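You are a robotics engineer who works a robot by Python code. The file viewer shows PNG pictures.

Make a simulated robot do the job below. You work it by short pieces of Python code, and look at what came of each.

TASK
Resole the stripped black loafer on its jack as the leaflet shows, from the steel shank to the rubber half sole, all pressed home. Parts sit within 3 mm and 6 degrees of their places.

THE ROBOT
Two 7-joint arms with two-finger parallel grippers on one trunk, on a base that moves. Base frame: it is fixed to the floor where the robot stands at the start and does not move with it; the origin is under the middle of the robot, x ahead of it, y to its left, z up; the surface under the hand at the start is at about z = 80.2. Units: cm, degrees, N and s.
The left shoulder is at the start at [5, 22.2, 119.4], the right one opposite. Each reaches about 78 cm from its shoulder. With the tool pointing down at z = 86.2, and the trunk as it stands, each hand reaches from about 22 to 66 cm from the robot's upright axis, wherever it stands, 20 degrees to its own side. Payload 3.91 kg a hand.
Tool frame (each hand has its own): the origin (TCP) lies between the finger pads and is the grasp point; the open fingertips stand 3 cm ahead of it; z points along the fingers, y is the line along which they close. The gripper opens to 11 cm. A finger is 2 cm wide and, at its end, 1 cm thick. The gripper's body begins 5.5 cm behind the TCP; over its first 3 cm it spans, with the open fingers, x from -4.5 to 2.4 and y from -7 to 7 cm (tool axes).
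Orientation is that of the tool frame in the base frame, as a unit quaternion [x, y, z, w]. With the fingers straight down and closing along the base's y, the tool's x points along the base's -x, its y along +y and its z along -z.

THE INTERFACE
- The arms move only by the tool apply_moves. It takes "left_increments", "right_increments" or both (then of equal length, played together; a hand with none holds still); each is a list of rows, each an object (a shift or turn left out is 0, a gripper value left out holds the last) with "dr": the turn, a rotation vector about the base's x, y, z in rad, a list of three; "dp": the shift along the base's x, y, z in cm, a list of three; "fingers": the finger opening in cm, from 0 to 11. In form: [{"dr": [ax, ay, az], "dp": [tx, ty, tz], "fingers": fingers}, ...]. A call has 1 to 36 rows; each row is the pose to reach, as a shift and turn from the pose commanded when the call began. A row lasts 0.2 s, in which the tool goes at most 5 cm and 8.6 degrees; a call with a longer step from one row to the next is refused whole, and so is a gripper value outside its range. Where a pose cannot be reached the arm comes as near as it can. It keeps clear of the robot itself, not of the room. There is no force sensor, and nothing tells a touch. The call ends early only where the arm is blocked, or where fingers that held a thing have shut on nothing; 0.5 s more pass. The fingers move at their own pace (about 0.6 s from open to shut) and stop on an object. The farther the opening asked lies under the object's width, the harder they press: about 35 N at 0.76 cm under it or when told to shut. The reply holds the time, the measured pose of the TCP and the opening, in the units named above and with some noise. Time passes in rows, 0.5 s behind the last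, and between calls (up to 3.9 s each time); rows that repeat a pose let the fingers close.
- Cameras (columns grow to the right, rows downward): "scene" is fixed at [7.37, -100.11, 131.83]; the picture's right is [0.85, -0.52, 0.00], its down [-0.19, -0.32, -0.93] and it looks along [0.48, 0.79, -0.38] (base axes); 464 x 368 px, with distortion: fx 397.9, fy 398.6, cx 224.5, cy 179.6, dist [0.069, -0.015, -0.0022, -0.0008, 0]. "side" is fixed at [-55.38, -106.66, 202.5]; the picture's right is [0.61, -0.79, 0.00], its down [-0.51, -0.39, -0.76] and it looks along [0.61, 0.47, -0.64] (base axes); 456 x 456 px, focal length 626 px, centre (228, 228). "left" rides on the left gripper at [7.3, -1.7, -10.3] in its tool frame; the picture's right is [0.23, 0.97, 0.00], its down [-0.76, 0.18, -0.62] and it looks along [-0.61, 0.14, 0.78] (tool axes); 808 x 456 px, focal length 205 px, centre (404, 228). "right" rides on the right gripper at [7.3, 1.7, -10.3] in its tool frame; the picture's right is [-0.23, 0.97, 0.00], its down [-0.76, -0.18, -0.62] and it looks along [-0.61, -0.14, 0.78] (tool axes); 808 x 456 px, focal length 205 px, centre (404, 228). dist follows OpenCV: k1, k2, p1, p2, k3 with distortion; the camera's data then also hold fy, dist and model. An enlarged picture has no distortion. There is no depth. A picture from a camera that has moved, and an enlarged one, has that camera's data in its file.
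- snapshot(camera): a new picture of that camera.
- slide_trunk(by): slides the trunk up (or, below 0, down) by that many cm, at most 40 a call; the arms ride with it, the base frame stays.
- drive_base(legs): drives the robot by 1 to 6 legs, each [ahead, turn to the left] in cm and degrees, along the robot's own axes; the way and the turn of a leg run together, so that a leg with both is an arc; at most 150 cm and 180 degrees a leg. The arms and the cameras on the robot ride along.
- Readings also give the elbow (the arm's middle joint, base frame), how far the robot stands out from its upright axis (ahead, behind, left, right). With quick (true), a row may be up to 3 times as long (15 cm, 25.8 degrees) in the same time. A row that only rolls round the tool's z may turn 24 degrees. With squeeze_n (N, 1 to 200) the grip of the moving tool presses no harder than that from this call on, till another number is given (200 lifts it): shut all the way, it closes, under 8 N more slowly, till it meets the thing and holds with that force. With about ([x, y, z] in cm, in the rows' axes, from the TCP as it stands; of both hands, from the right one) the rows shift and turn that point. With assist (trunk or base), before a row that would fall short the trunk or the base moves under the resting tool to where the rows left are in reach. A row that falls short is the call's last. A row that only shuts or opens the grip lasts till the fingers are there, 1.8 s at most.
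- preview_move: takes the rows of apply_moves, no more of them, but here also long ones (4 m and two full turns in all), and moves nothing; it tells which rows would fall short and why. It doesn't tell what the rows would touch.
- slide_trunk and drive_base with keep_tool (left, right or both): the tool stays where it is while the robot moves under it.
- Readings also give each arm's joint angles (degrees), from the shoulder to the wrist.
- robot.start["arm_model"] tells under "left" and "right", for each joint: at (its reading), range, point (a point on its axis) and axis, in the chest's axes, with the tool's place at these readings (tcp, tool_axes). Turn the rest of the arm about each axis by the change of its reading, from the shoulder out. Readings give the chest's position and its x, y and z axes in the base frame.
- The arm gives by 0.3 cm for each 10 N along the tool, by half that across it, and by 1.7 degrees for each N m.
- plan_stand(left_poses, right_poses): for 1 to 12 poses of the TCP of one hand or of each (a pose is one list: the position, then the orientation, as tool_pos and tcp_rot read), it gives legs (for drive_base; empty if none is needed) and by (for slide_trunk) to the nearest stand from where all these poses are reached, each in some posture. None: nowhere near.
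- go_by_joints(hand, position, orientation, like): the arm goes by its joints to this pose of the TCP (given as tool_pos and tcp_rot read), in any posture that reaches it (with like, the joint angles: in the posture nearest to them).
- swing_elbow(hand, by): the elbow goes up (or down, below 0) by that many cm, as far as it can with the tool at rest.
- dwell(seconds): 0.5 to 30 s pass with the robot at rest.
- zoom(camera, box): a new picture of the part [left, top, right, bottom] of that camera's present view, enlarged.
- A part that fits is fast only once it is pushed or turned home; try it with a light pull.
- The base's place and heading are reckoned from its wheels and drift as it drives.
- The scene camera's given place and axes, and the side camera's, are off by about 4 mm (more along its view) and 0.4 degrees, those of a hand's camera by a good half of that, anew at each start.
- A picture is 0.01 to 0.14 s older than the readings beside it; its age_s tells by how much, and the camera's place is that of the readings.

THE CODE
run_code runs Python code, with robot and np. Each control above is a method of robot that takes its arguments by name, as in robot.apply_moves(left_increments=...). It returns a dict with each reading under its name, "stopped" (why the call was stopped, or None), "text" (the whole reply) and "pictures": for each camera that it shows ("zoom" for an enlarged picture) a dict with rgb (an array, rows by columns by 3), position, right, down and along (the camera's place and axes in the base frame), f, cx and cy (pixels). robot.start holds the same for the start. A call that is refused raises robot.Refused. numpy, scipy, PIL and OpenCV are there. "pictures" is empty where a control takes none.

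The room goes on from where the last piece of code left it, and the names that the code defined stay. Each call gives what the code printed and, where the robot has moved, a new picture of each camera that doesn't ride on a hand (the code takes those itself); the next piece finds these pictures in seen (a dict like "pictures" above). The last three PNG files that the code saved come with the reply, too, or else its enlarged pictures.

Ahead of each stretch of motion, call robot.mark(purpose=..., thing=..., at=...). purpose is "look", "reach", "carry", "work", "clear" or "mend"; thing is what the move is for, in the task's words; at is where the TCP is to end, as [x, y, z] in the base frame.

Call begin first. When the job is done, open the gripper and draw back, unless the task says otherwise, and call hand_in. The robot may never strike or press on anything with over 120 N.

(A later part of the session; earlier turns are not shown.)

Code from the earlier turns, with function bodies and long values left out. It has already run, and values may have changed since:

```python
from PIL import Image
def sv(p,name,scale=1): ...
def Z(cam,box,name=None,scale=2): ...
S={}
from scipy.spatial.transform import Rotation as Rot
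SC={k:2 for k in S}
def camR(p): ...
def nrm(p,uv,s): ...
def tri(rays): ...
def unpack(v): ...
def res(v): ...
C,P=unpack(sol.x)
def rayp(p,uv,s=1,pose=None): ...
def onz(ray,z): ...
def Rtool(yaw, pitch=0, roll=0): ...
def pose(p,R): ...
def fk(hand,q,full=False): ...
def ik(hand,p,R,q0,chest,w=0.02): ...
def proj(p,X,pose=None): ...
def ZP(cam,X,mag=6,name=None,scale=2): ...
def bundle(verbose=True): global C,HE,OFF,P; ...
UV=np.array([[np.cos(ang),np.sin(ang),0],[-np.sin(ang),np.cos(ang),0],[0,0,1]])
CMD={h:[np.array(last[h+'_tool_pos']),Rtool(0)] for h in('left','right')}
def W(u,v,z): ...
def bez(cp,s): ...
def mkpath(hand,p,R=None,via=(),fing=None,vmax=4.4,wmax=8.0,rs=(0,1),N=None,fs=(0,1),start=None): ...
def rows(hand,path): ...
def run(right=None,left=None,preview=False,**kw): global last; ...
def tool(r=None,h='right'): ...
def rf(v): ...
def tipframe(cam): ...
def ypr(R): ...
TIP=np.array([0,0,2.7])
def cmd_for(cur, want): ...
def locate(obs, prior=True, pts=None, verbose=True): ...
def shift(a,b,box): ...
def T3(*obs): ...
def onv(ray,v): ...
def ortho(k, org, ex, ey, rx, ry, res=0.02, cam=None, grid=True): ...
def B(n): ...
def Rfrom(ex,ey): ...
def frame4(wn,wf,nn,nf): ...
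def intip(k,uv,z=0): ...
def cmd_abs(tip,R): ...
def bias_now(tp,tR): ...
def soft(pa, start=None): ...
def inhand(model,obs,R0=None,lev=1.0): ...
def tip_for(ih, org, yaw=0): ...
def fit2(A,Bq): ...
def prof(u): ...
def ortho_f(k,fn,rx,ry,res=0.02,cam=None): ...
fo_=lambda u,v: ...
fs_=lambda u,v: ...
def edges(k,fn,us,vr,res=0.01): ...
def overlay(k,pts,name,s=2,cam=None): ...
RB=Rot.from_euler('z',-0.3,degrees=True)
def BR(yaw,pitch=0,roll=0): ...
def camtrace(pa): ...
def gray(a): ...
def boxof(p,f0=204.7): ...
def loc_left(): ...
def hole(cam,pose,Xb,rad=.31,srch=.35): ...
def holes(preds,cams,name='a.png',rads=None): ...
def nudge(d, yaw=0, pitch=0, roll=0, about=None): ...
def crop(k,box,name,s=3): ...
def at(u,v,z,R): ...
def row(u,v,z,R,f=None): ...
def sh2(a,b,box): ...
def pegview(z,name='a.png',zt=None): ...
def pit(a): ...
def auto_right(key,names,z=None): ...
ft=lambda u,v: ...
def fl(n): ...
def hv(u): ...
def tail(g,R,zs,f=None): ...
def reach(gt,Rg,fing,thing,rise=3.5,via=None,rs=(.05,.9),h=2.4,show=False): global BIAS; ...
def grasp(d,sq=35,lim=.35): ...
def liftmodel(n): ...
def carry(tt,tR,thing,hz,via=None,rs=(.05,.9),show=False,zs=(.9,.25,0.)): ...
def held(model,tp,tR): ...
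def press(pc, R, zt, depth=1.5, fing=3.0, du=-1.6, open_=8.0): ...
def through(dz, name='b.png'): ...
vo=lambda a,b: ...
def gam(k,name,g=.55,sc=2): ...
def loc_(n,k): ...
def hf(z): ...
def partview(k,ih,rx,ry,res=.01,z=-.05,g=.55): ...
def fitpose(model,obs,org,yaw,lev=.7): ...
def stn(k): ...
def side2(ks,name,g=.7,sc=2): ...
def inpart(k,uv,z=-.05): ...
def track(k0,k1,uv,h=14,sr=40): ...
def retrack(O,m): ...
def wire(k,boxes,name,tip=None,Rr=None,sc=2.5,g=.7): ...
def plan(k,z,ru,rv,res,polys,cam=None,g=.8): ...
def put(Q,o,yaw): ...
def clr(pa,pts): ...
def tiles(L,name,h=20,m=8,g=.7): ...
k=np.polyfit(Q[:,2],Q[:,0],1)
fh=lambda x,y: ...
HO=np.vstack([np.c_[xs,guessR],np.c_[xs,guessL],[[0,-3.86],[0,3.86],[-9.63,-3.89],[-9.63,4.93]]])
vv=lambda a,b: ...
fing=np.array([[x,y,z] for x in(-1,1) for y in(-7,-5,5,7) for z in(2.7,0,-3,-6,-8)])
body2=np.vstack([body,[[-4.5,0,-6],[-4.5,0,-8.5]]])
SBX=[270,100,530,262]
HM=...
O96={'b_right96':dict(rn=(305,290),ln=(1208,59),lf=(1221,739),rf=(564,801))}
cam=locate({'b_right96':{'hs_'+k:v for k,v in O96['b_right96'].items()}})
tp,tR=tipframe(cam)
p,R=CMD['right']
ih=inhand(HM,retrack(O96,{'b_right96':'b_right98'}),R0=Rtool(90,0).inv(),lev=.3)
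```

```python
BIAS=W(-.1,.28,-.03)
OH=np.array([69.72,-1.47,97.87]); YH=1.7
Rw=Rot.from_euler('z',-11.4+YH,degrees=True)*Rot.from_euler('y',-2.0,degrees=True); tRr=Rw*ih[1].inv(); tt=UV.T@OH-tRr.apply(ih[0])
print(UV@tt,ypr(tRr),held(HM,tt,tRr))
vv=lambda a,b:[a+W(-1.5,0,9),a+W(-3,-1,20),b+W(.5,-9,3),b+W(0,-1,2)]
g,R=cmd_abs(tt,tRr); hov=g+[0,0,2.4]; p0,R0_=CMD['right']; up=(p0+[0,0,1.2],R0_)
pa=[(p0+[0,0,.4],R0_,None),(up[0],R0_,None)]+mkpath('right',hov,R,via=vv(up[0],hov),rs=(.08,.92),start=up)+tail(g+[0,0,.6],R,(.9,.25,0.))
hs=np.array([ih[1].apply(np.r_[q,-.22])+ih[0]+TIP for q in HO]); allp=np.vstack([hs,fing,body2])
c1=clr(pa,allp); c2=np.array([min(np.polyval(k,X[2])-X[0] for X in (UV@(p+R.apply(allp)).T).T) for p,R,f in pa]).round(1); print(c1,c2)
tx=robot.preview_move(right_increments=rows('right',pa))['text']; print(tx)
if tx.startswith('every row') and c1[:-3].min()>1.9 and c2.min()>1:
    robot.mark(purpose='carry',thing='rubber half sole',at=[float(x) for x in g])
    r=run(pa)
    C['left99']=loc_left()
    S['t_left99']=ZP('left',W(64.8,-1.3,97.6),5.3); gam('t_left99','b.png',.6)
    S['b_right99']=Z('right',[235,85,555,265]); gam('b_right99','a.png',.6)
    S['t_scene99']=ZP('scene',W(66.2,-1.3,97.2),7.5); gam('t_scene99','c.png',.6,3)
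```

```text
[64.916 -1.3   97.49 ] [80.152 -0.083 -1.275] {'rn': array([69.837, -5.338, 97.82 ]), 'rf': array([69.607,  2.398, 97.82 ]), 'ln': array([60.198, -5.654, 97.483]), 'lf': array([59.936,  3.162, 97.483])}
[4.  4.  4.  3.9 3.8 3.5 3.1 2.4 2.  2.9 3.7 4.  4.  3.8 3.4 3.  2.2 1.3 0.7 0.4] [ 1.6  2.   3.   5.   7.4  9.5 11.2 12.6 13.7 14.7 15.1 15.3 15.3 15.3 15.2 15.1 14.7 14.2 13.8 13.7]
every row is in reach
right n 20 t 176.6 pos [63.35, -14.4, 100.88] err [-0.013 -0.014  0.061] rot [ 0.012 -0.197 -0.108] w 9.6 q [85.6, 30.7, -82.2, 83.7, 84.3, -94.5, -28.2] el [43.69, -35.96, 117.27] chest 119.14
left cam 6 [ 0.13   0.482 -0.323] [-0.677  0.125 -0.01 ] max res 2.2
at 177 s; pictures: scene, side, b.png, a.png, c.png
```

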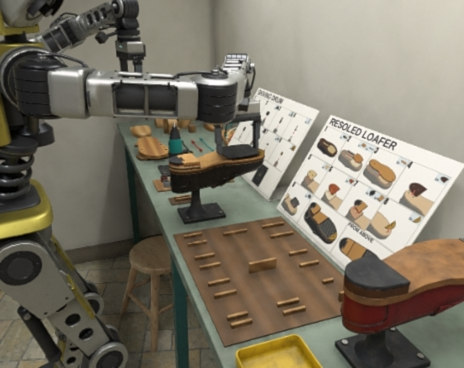

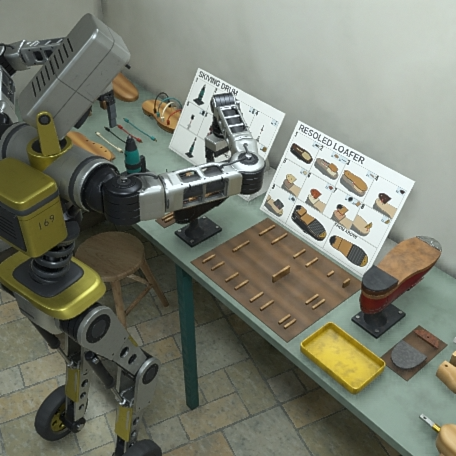

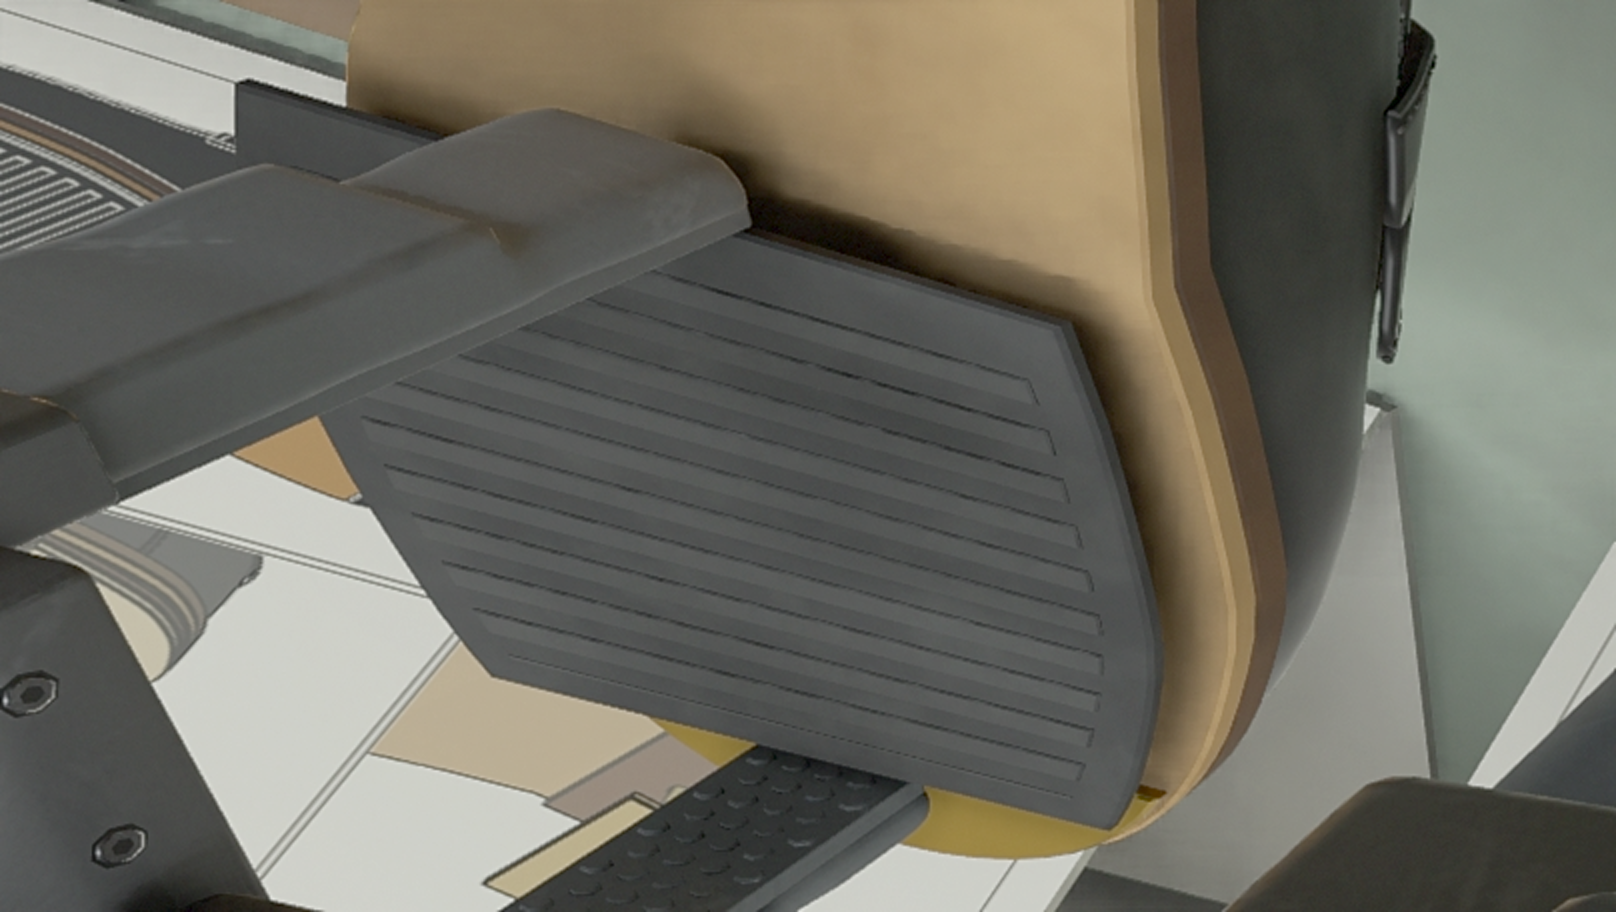

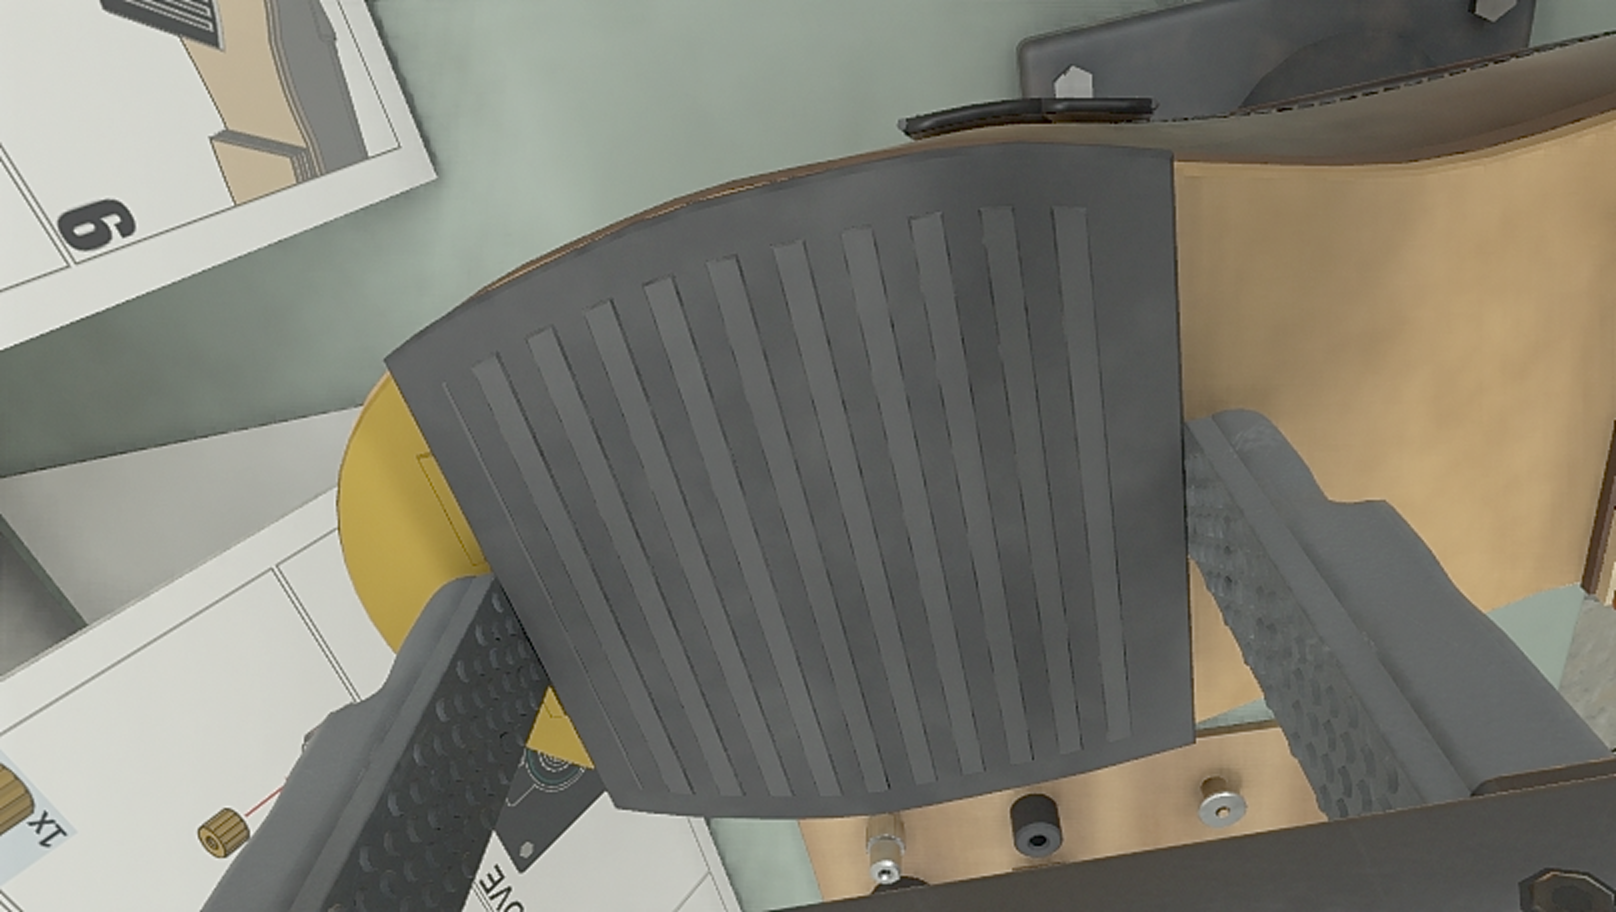

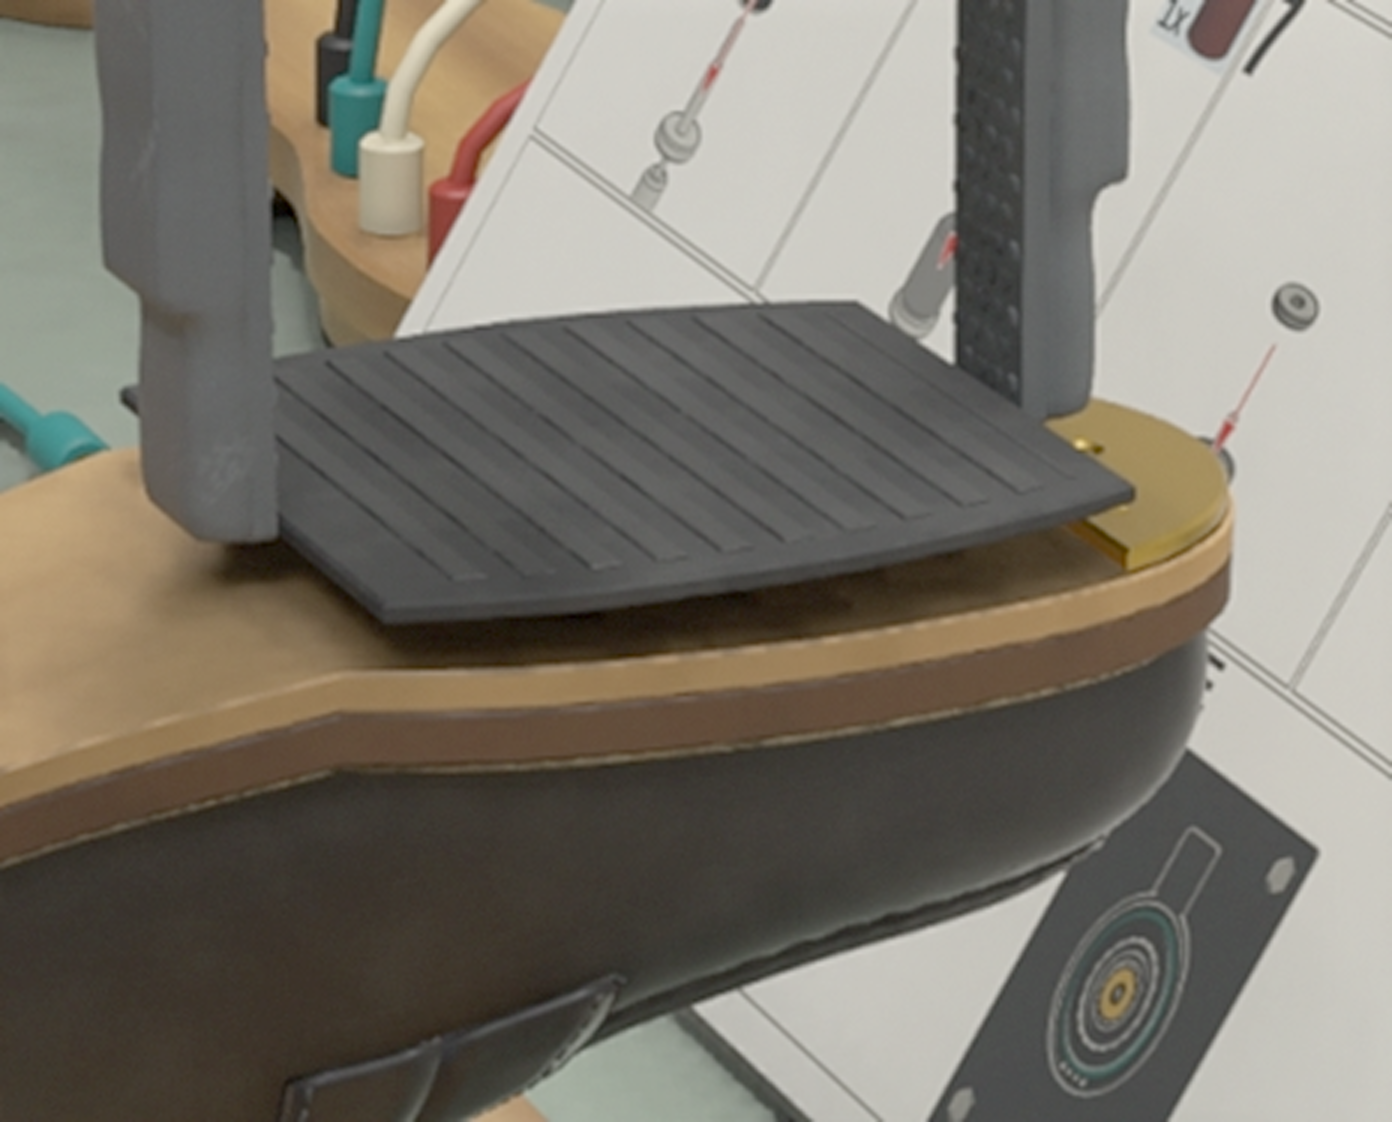

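```python
SC['b_scene94']=2
O99={'t_left99':dict(ln=(236,86),lf=(1066,325),rf=(1110,830),rn=(493,676)),'t_scene99':dict(ln=(386,611),rn=(1134,490),rf=(857,303),lf=(121,391))}
for n in HM: print(n,T3(('t_left99',O99['t_left99'][n]),('t_scene99',O99['t_scene99'][n])))
TPn=T3(('t_left95',(487,588)),('b_scene94',(578,459))); TPf=T3(('t_left95',(1146,757)),('b_scene94',(277,251))); print(TPn,TPf)
mP=(TPn[0]+TPf[0])/2; yP=np.degrees(np.arctan2(TPn[0][0]-TPf[0][0],TPf[0][1]-TPn[0][1])); print(mP,yP)
eH=fitpose(HM,O99,mP,0,lev=5)
tiles([(k_,uv) for k_,d in O99.items() for uv in d.values()]+[('t_left95',(487,588)),('t_left95',(1146,757)),('b_scene94',(578,459)),('b_scene94',(277,251))],'b.png',25,6,.5)
zs=mP[2]-.24-.06
poly=[(put(HO,mP+eH[:3],eH[5]),(255,0,0))]
Image.fromarray(np.hstack([plan(k_,zs,(58.5,71.5),(-7,4.6),.015,poly) for k_ in('t_left95','t_scene95')])).save('a.png')
```

```text
rn (array([69.939, -5.4  , 98.37 ]), array([0.042, 0.042]))
rf (array([69.672,  2.471, 98.367]), array([0.007, 0.007]))
ln (array([60.364, -5.753, 98.064]), array([0.045, 0.045]))
lf (array([60.044,  3.047, 98.024]), array([0.034, 0.034]))
(array([69.989, -5.145, 97.483]), array([0.034, 0.034])) (array([69.826,  2.462, 97.423]), array([0.004, 0.004]))
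[69.907 -1.341 97.453] 1.2256781645332542
off uvz [-0.09  -0.149  0.992] roll/nose-down/yaw [-0.281 -1.998  2.107] res [('ln', 5.1), ('lf', 0.7), ('rf', 7.4), ('rn', 2.8), ('ln', 2.3), ('rn', 4.8), ('rf', 2.1), ('lf', 3.6)]
at 177 s; pictures: b.png, a.png
```

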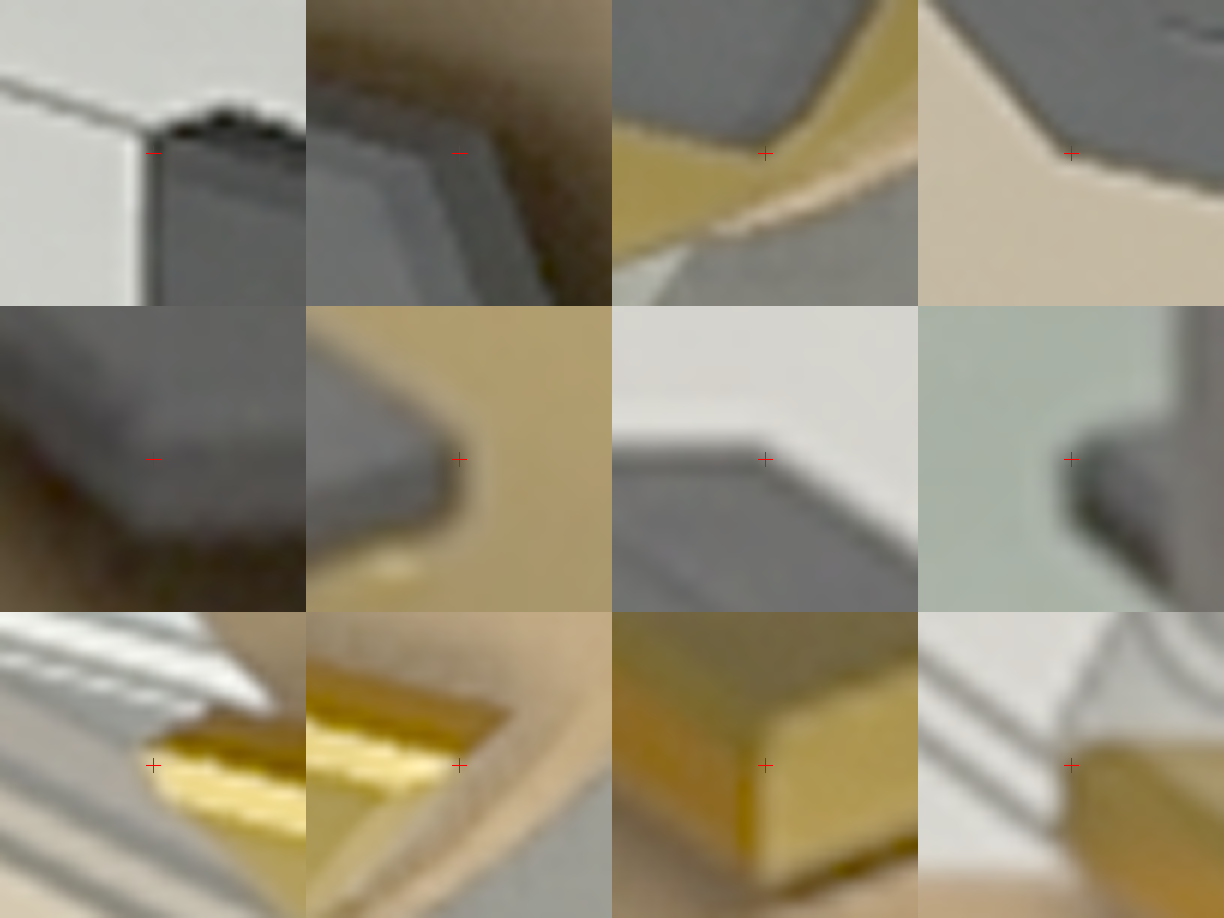

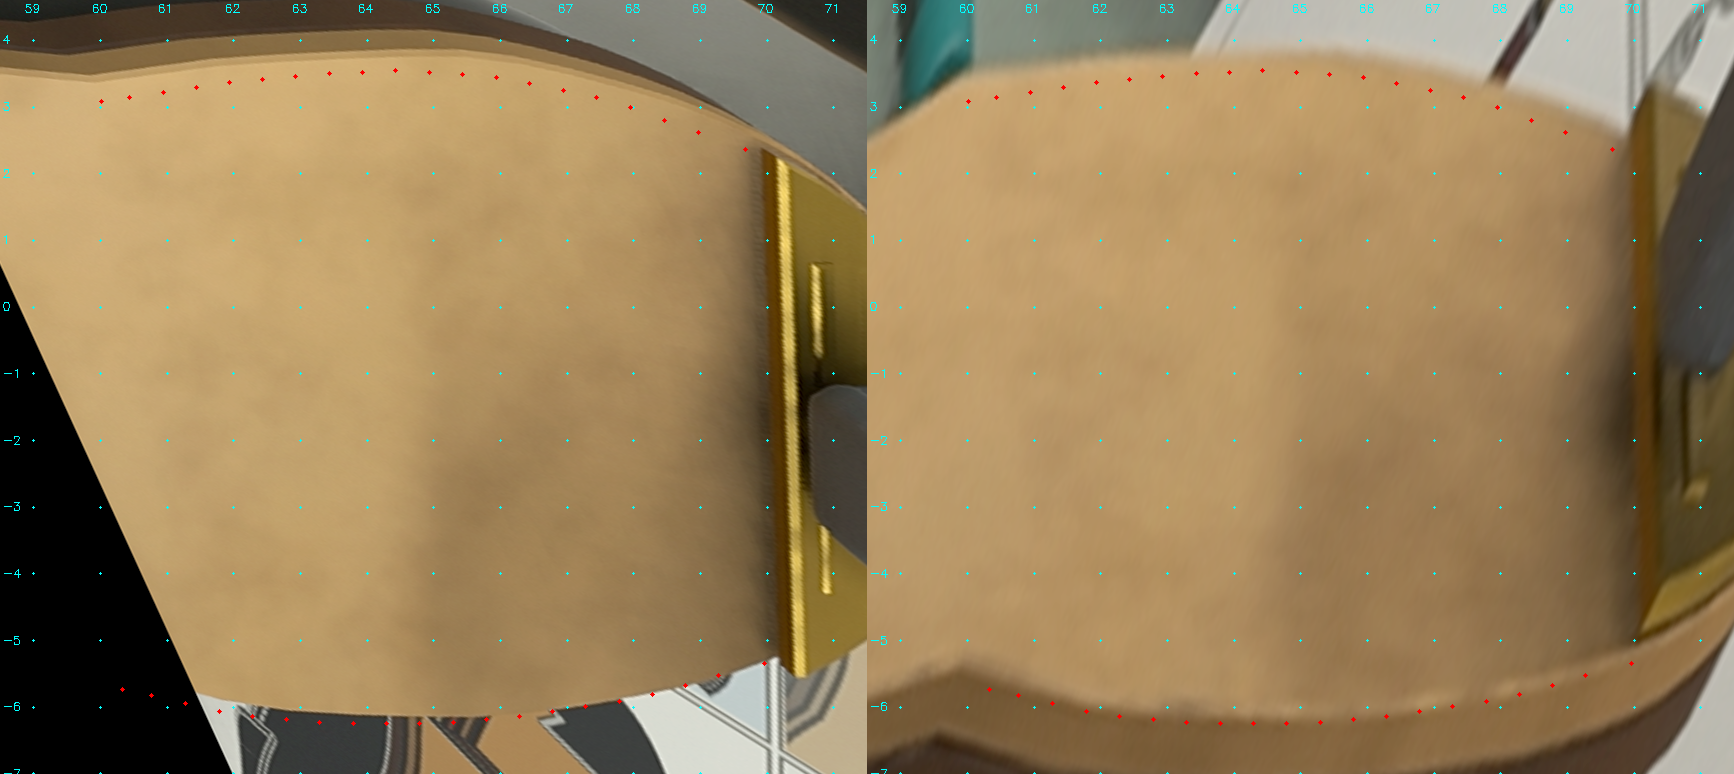

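```python
p,R=nudge([-.01,.2,0],yaw=-.6,roll=.2)
robot.mark(purpose='carry',thing='rubber half sole',at=[float(x) for x in p+[0,0,-.62]])
r=run([(p+[0,0,-z],R,None) for z in(.15,.42,.62)])
C['left100']=loc_left()
S['t_left100']=Z('left',boxof(S['t_left99'])); gam('t_left100','b.png',.6)
S['b_right100']=Z('right',[235,85,555,265]); gam('b_right100','a.png',.6)
S['t_scene100']=ZP('scene',W(66.2,-1.3,97.2),7.5); gam('t_scene100','c.png',.6,3)
```

```text
right n 3 t 177.5 pos [63.48, -14.06, 100.24] err [0.089 0.136 0.041] rot [-0.269 -0.232  0.08 ] w 9.6 q [84.9, 30.5, -82.4, 83.6, 83.6, -93.8, -27.5] el [44.03, -35.52, 116.95] chest 119.14
left cam 6 [ 0.118  0.455 -0.321] [-0.647  0.098  0.001] max res 2.9
at 177 s; pictures: scene, side, b.png, a.png, c.png
```

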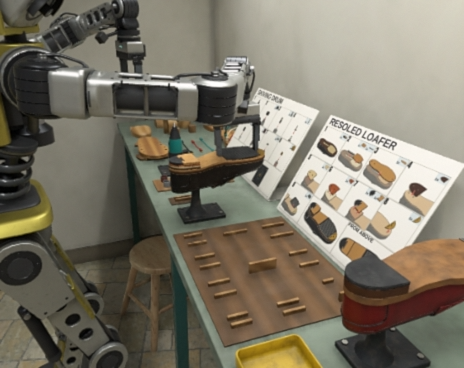

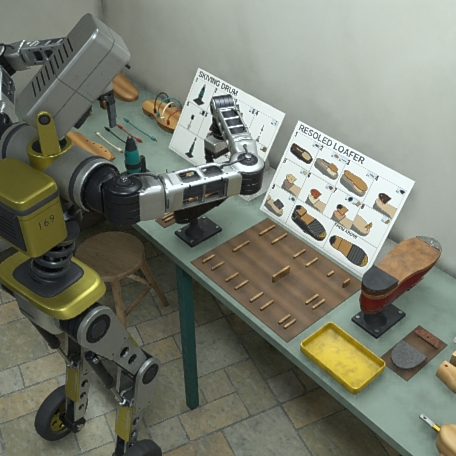

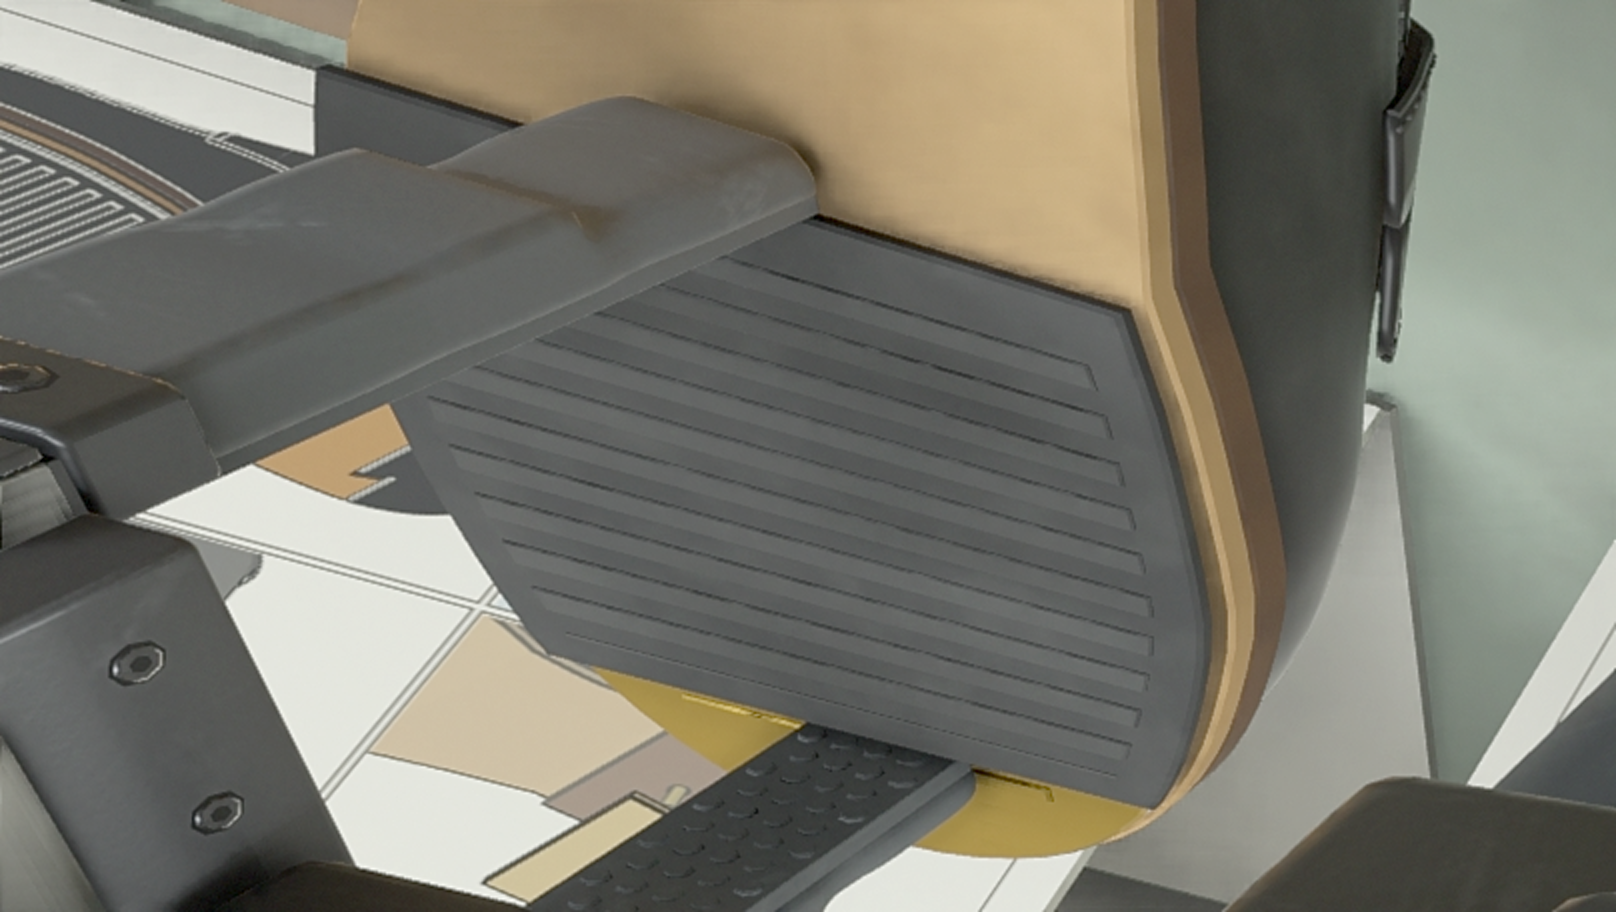

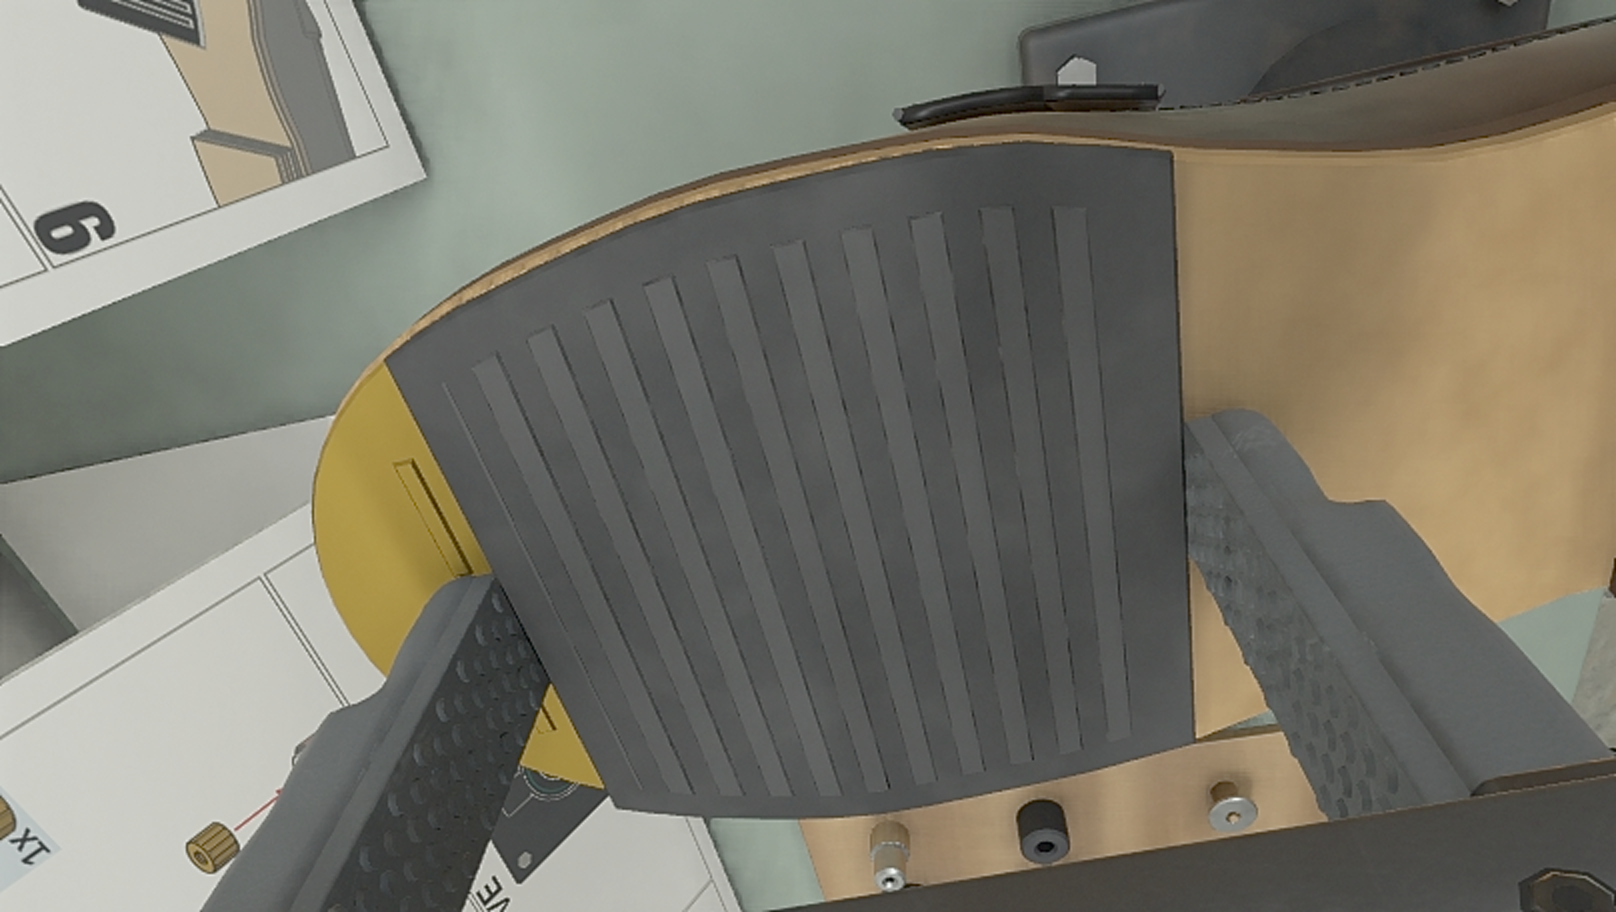

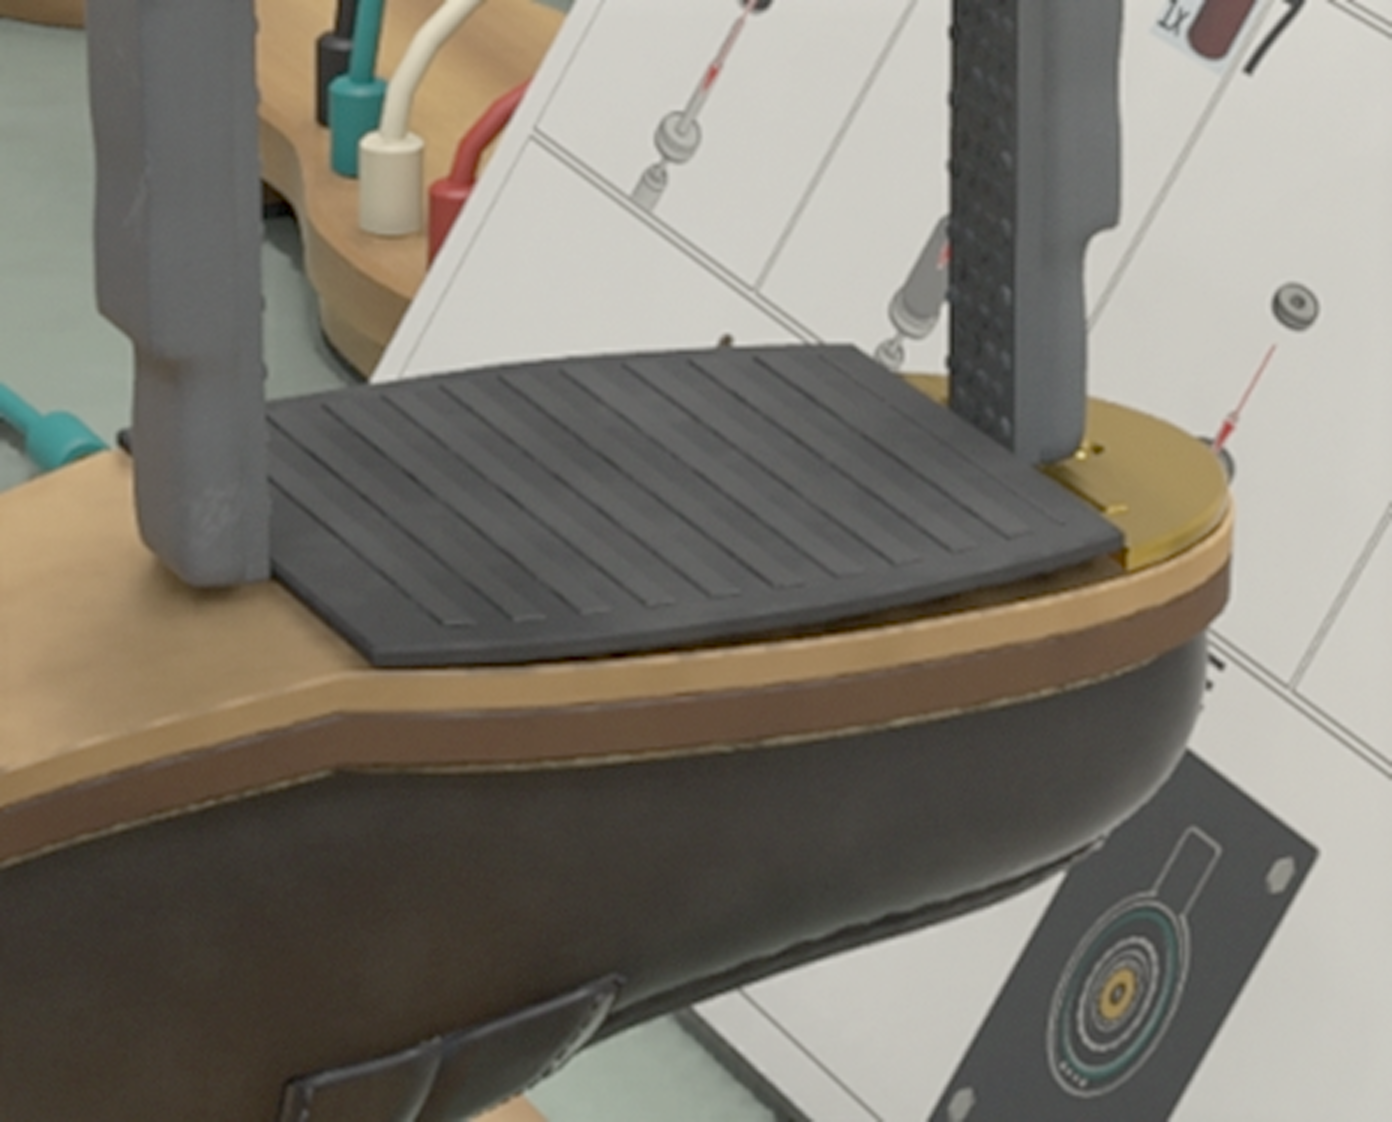

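```python
O100={'t_left100':dict(ln=(316,69),lf=(1124,314),rf=(1156,810),rn=(549,654)),'t_scene100':dict(ln=(373,654),rn=(1122,534),rf=(852,346),lf=(117,436))}
eH=fitpose(HM,O100,mP,0,lev=5)
for n in HM: print(n,T3(('t_left100',O100['t_left100'][n]),('t_scene100',O100['t_scene100'][n])))
poly=[(put(HO,mP+eH[:3],eH[5]),(255,0,0))]
Image.fromarray(np.hstack([plan(k_,zs,(58.5,71.5),(-7,4.6),.015,poly) for k_ in('t_left95','t_scene95')])).save('a.png')
```

```text
off uvz [-0.093  0.009  0.379] roll/nose-down/yaw [-0.134 -2.072  1.601] res [('ln', 2.2), ('lf', 0.9), ('rf', 10.0), ('rn', 1.5), ('ln', 1.0), ('rn', 4.1), ('rf', 2.5), ('lf', 3.4)]
rn (array([69.893, -5.213, 97.765]), array([0.042, 0.042]))
rf (array([69.704,  2.66 , 97.745]), array([0.001, 0.001]))
ln (array([60.289, -5.49 , 97.444]), array([0.023, 0.023]))
lf (array([60.085,  3.275, 97.389]), array([0.005, 0.005]))
at 177 s; pictures: a.png
```

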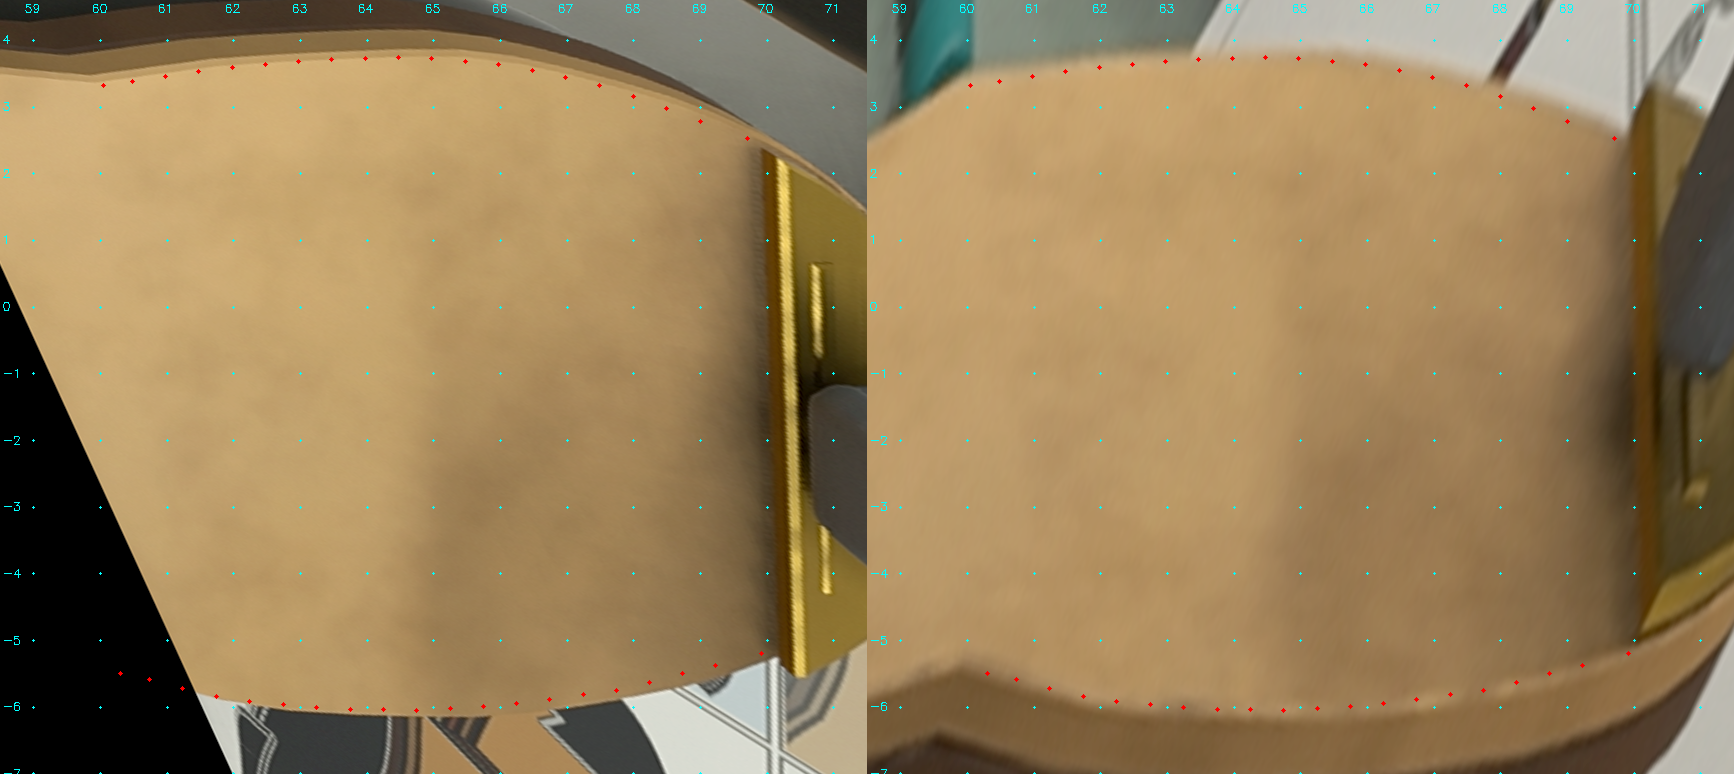

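```python
p,R=CMD['right']
pv,Rv=nudge([0,0,.85],pitch=-1.2); print(ypr(RB*Rv))
robot.mark(purpose='work',thing='rubber half sole',at=[float(x) for x in pv+[0,0,-.85]])
r=run([(p,R,10.4),(p+[0,0,.4],R,10.4),(pv,Rv,10.4)])
C['left101']=loc_left()
S['t_left101']=Z('left',boxof(S['t_left99'])); gam('t_left101','b.png',.6)
S['b_right101']=Z('right',[235,85,555,265]); gam('b_right101','a.png',.6)
S['t_scene101']=ZP('scene',W(66.2,-1.3,97.2),7.5); gam('t_scene101','c.png',.6,3)
```

```text
[79.549  0.143 -0.08 ]
right n 3 t 178.6 pos [63.58, -14.08, 100.85] err [ 0.134  0.127 -0.2  ] rot [-0.229 -0.131  0.011] w 10.37 q [85.6, 29.7, -81.8, 82.0, 85.1, -95.4, -28.4] el [43.93, -35.45, 117.49] chest 119.14
left cam 6 [ 0.099  0.446 -0.331] [-0.64   0.078  0.01 ] max res 2.2
at 179 s; pictures: scene, side, b.png, a.png, c.png
```

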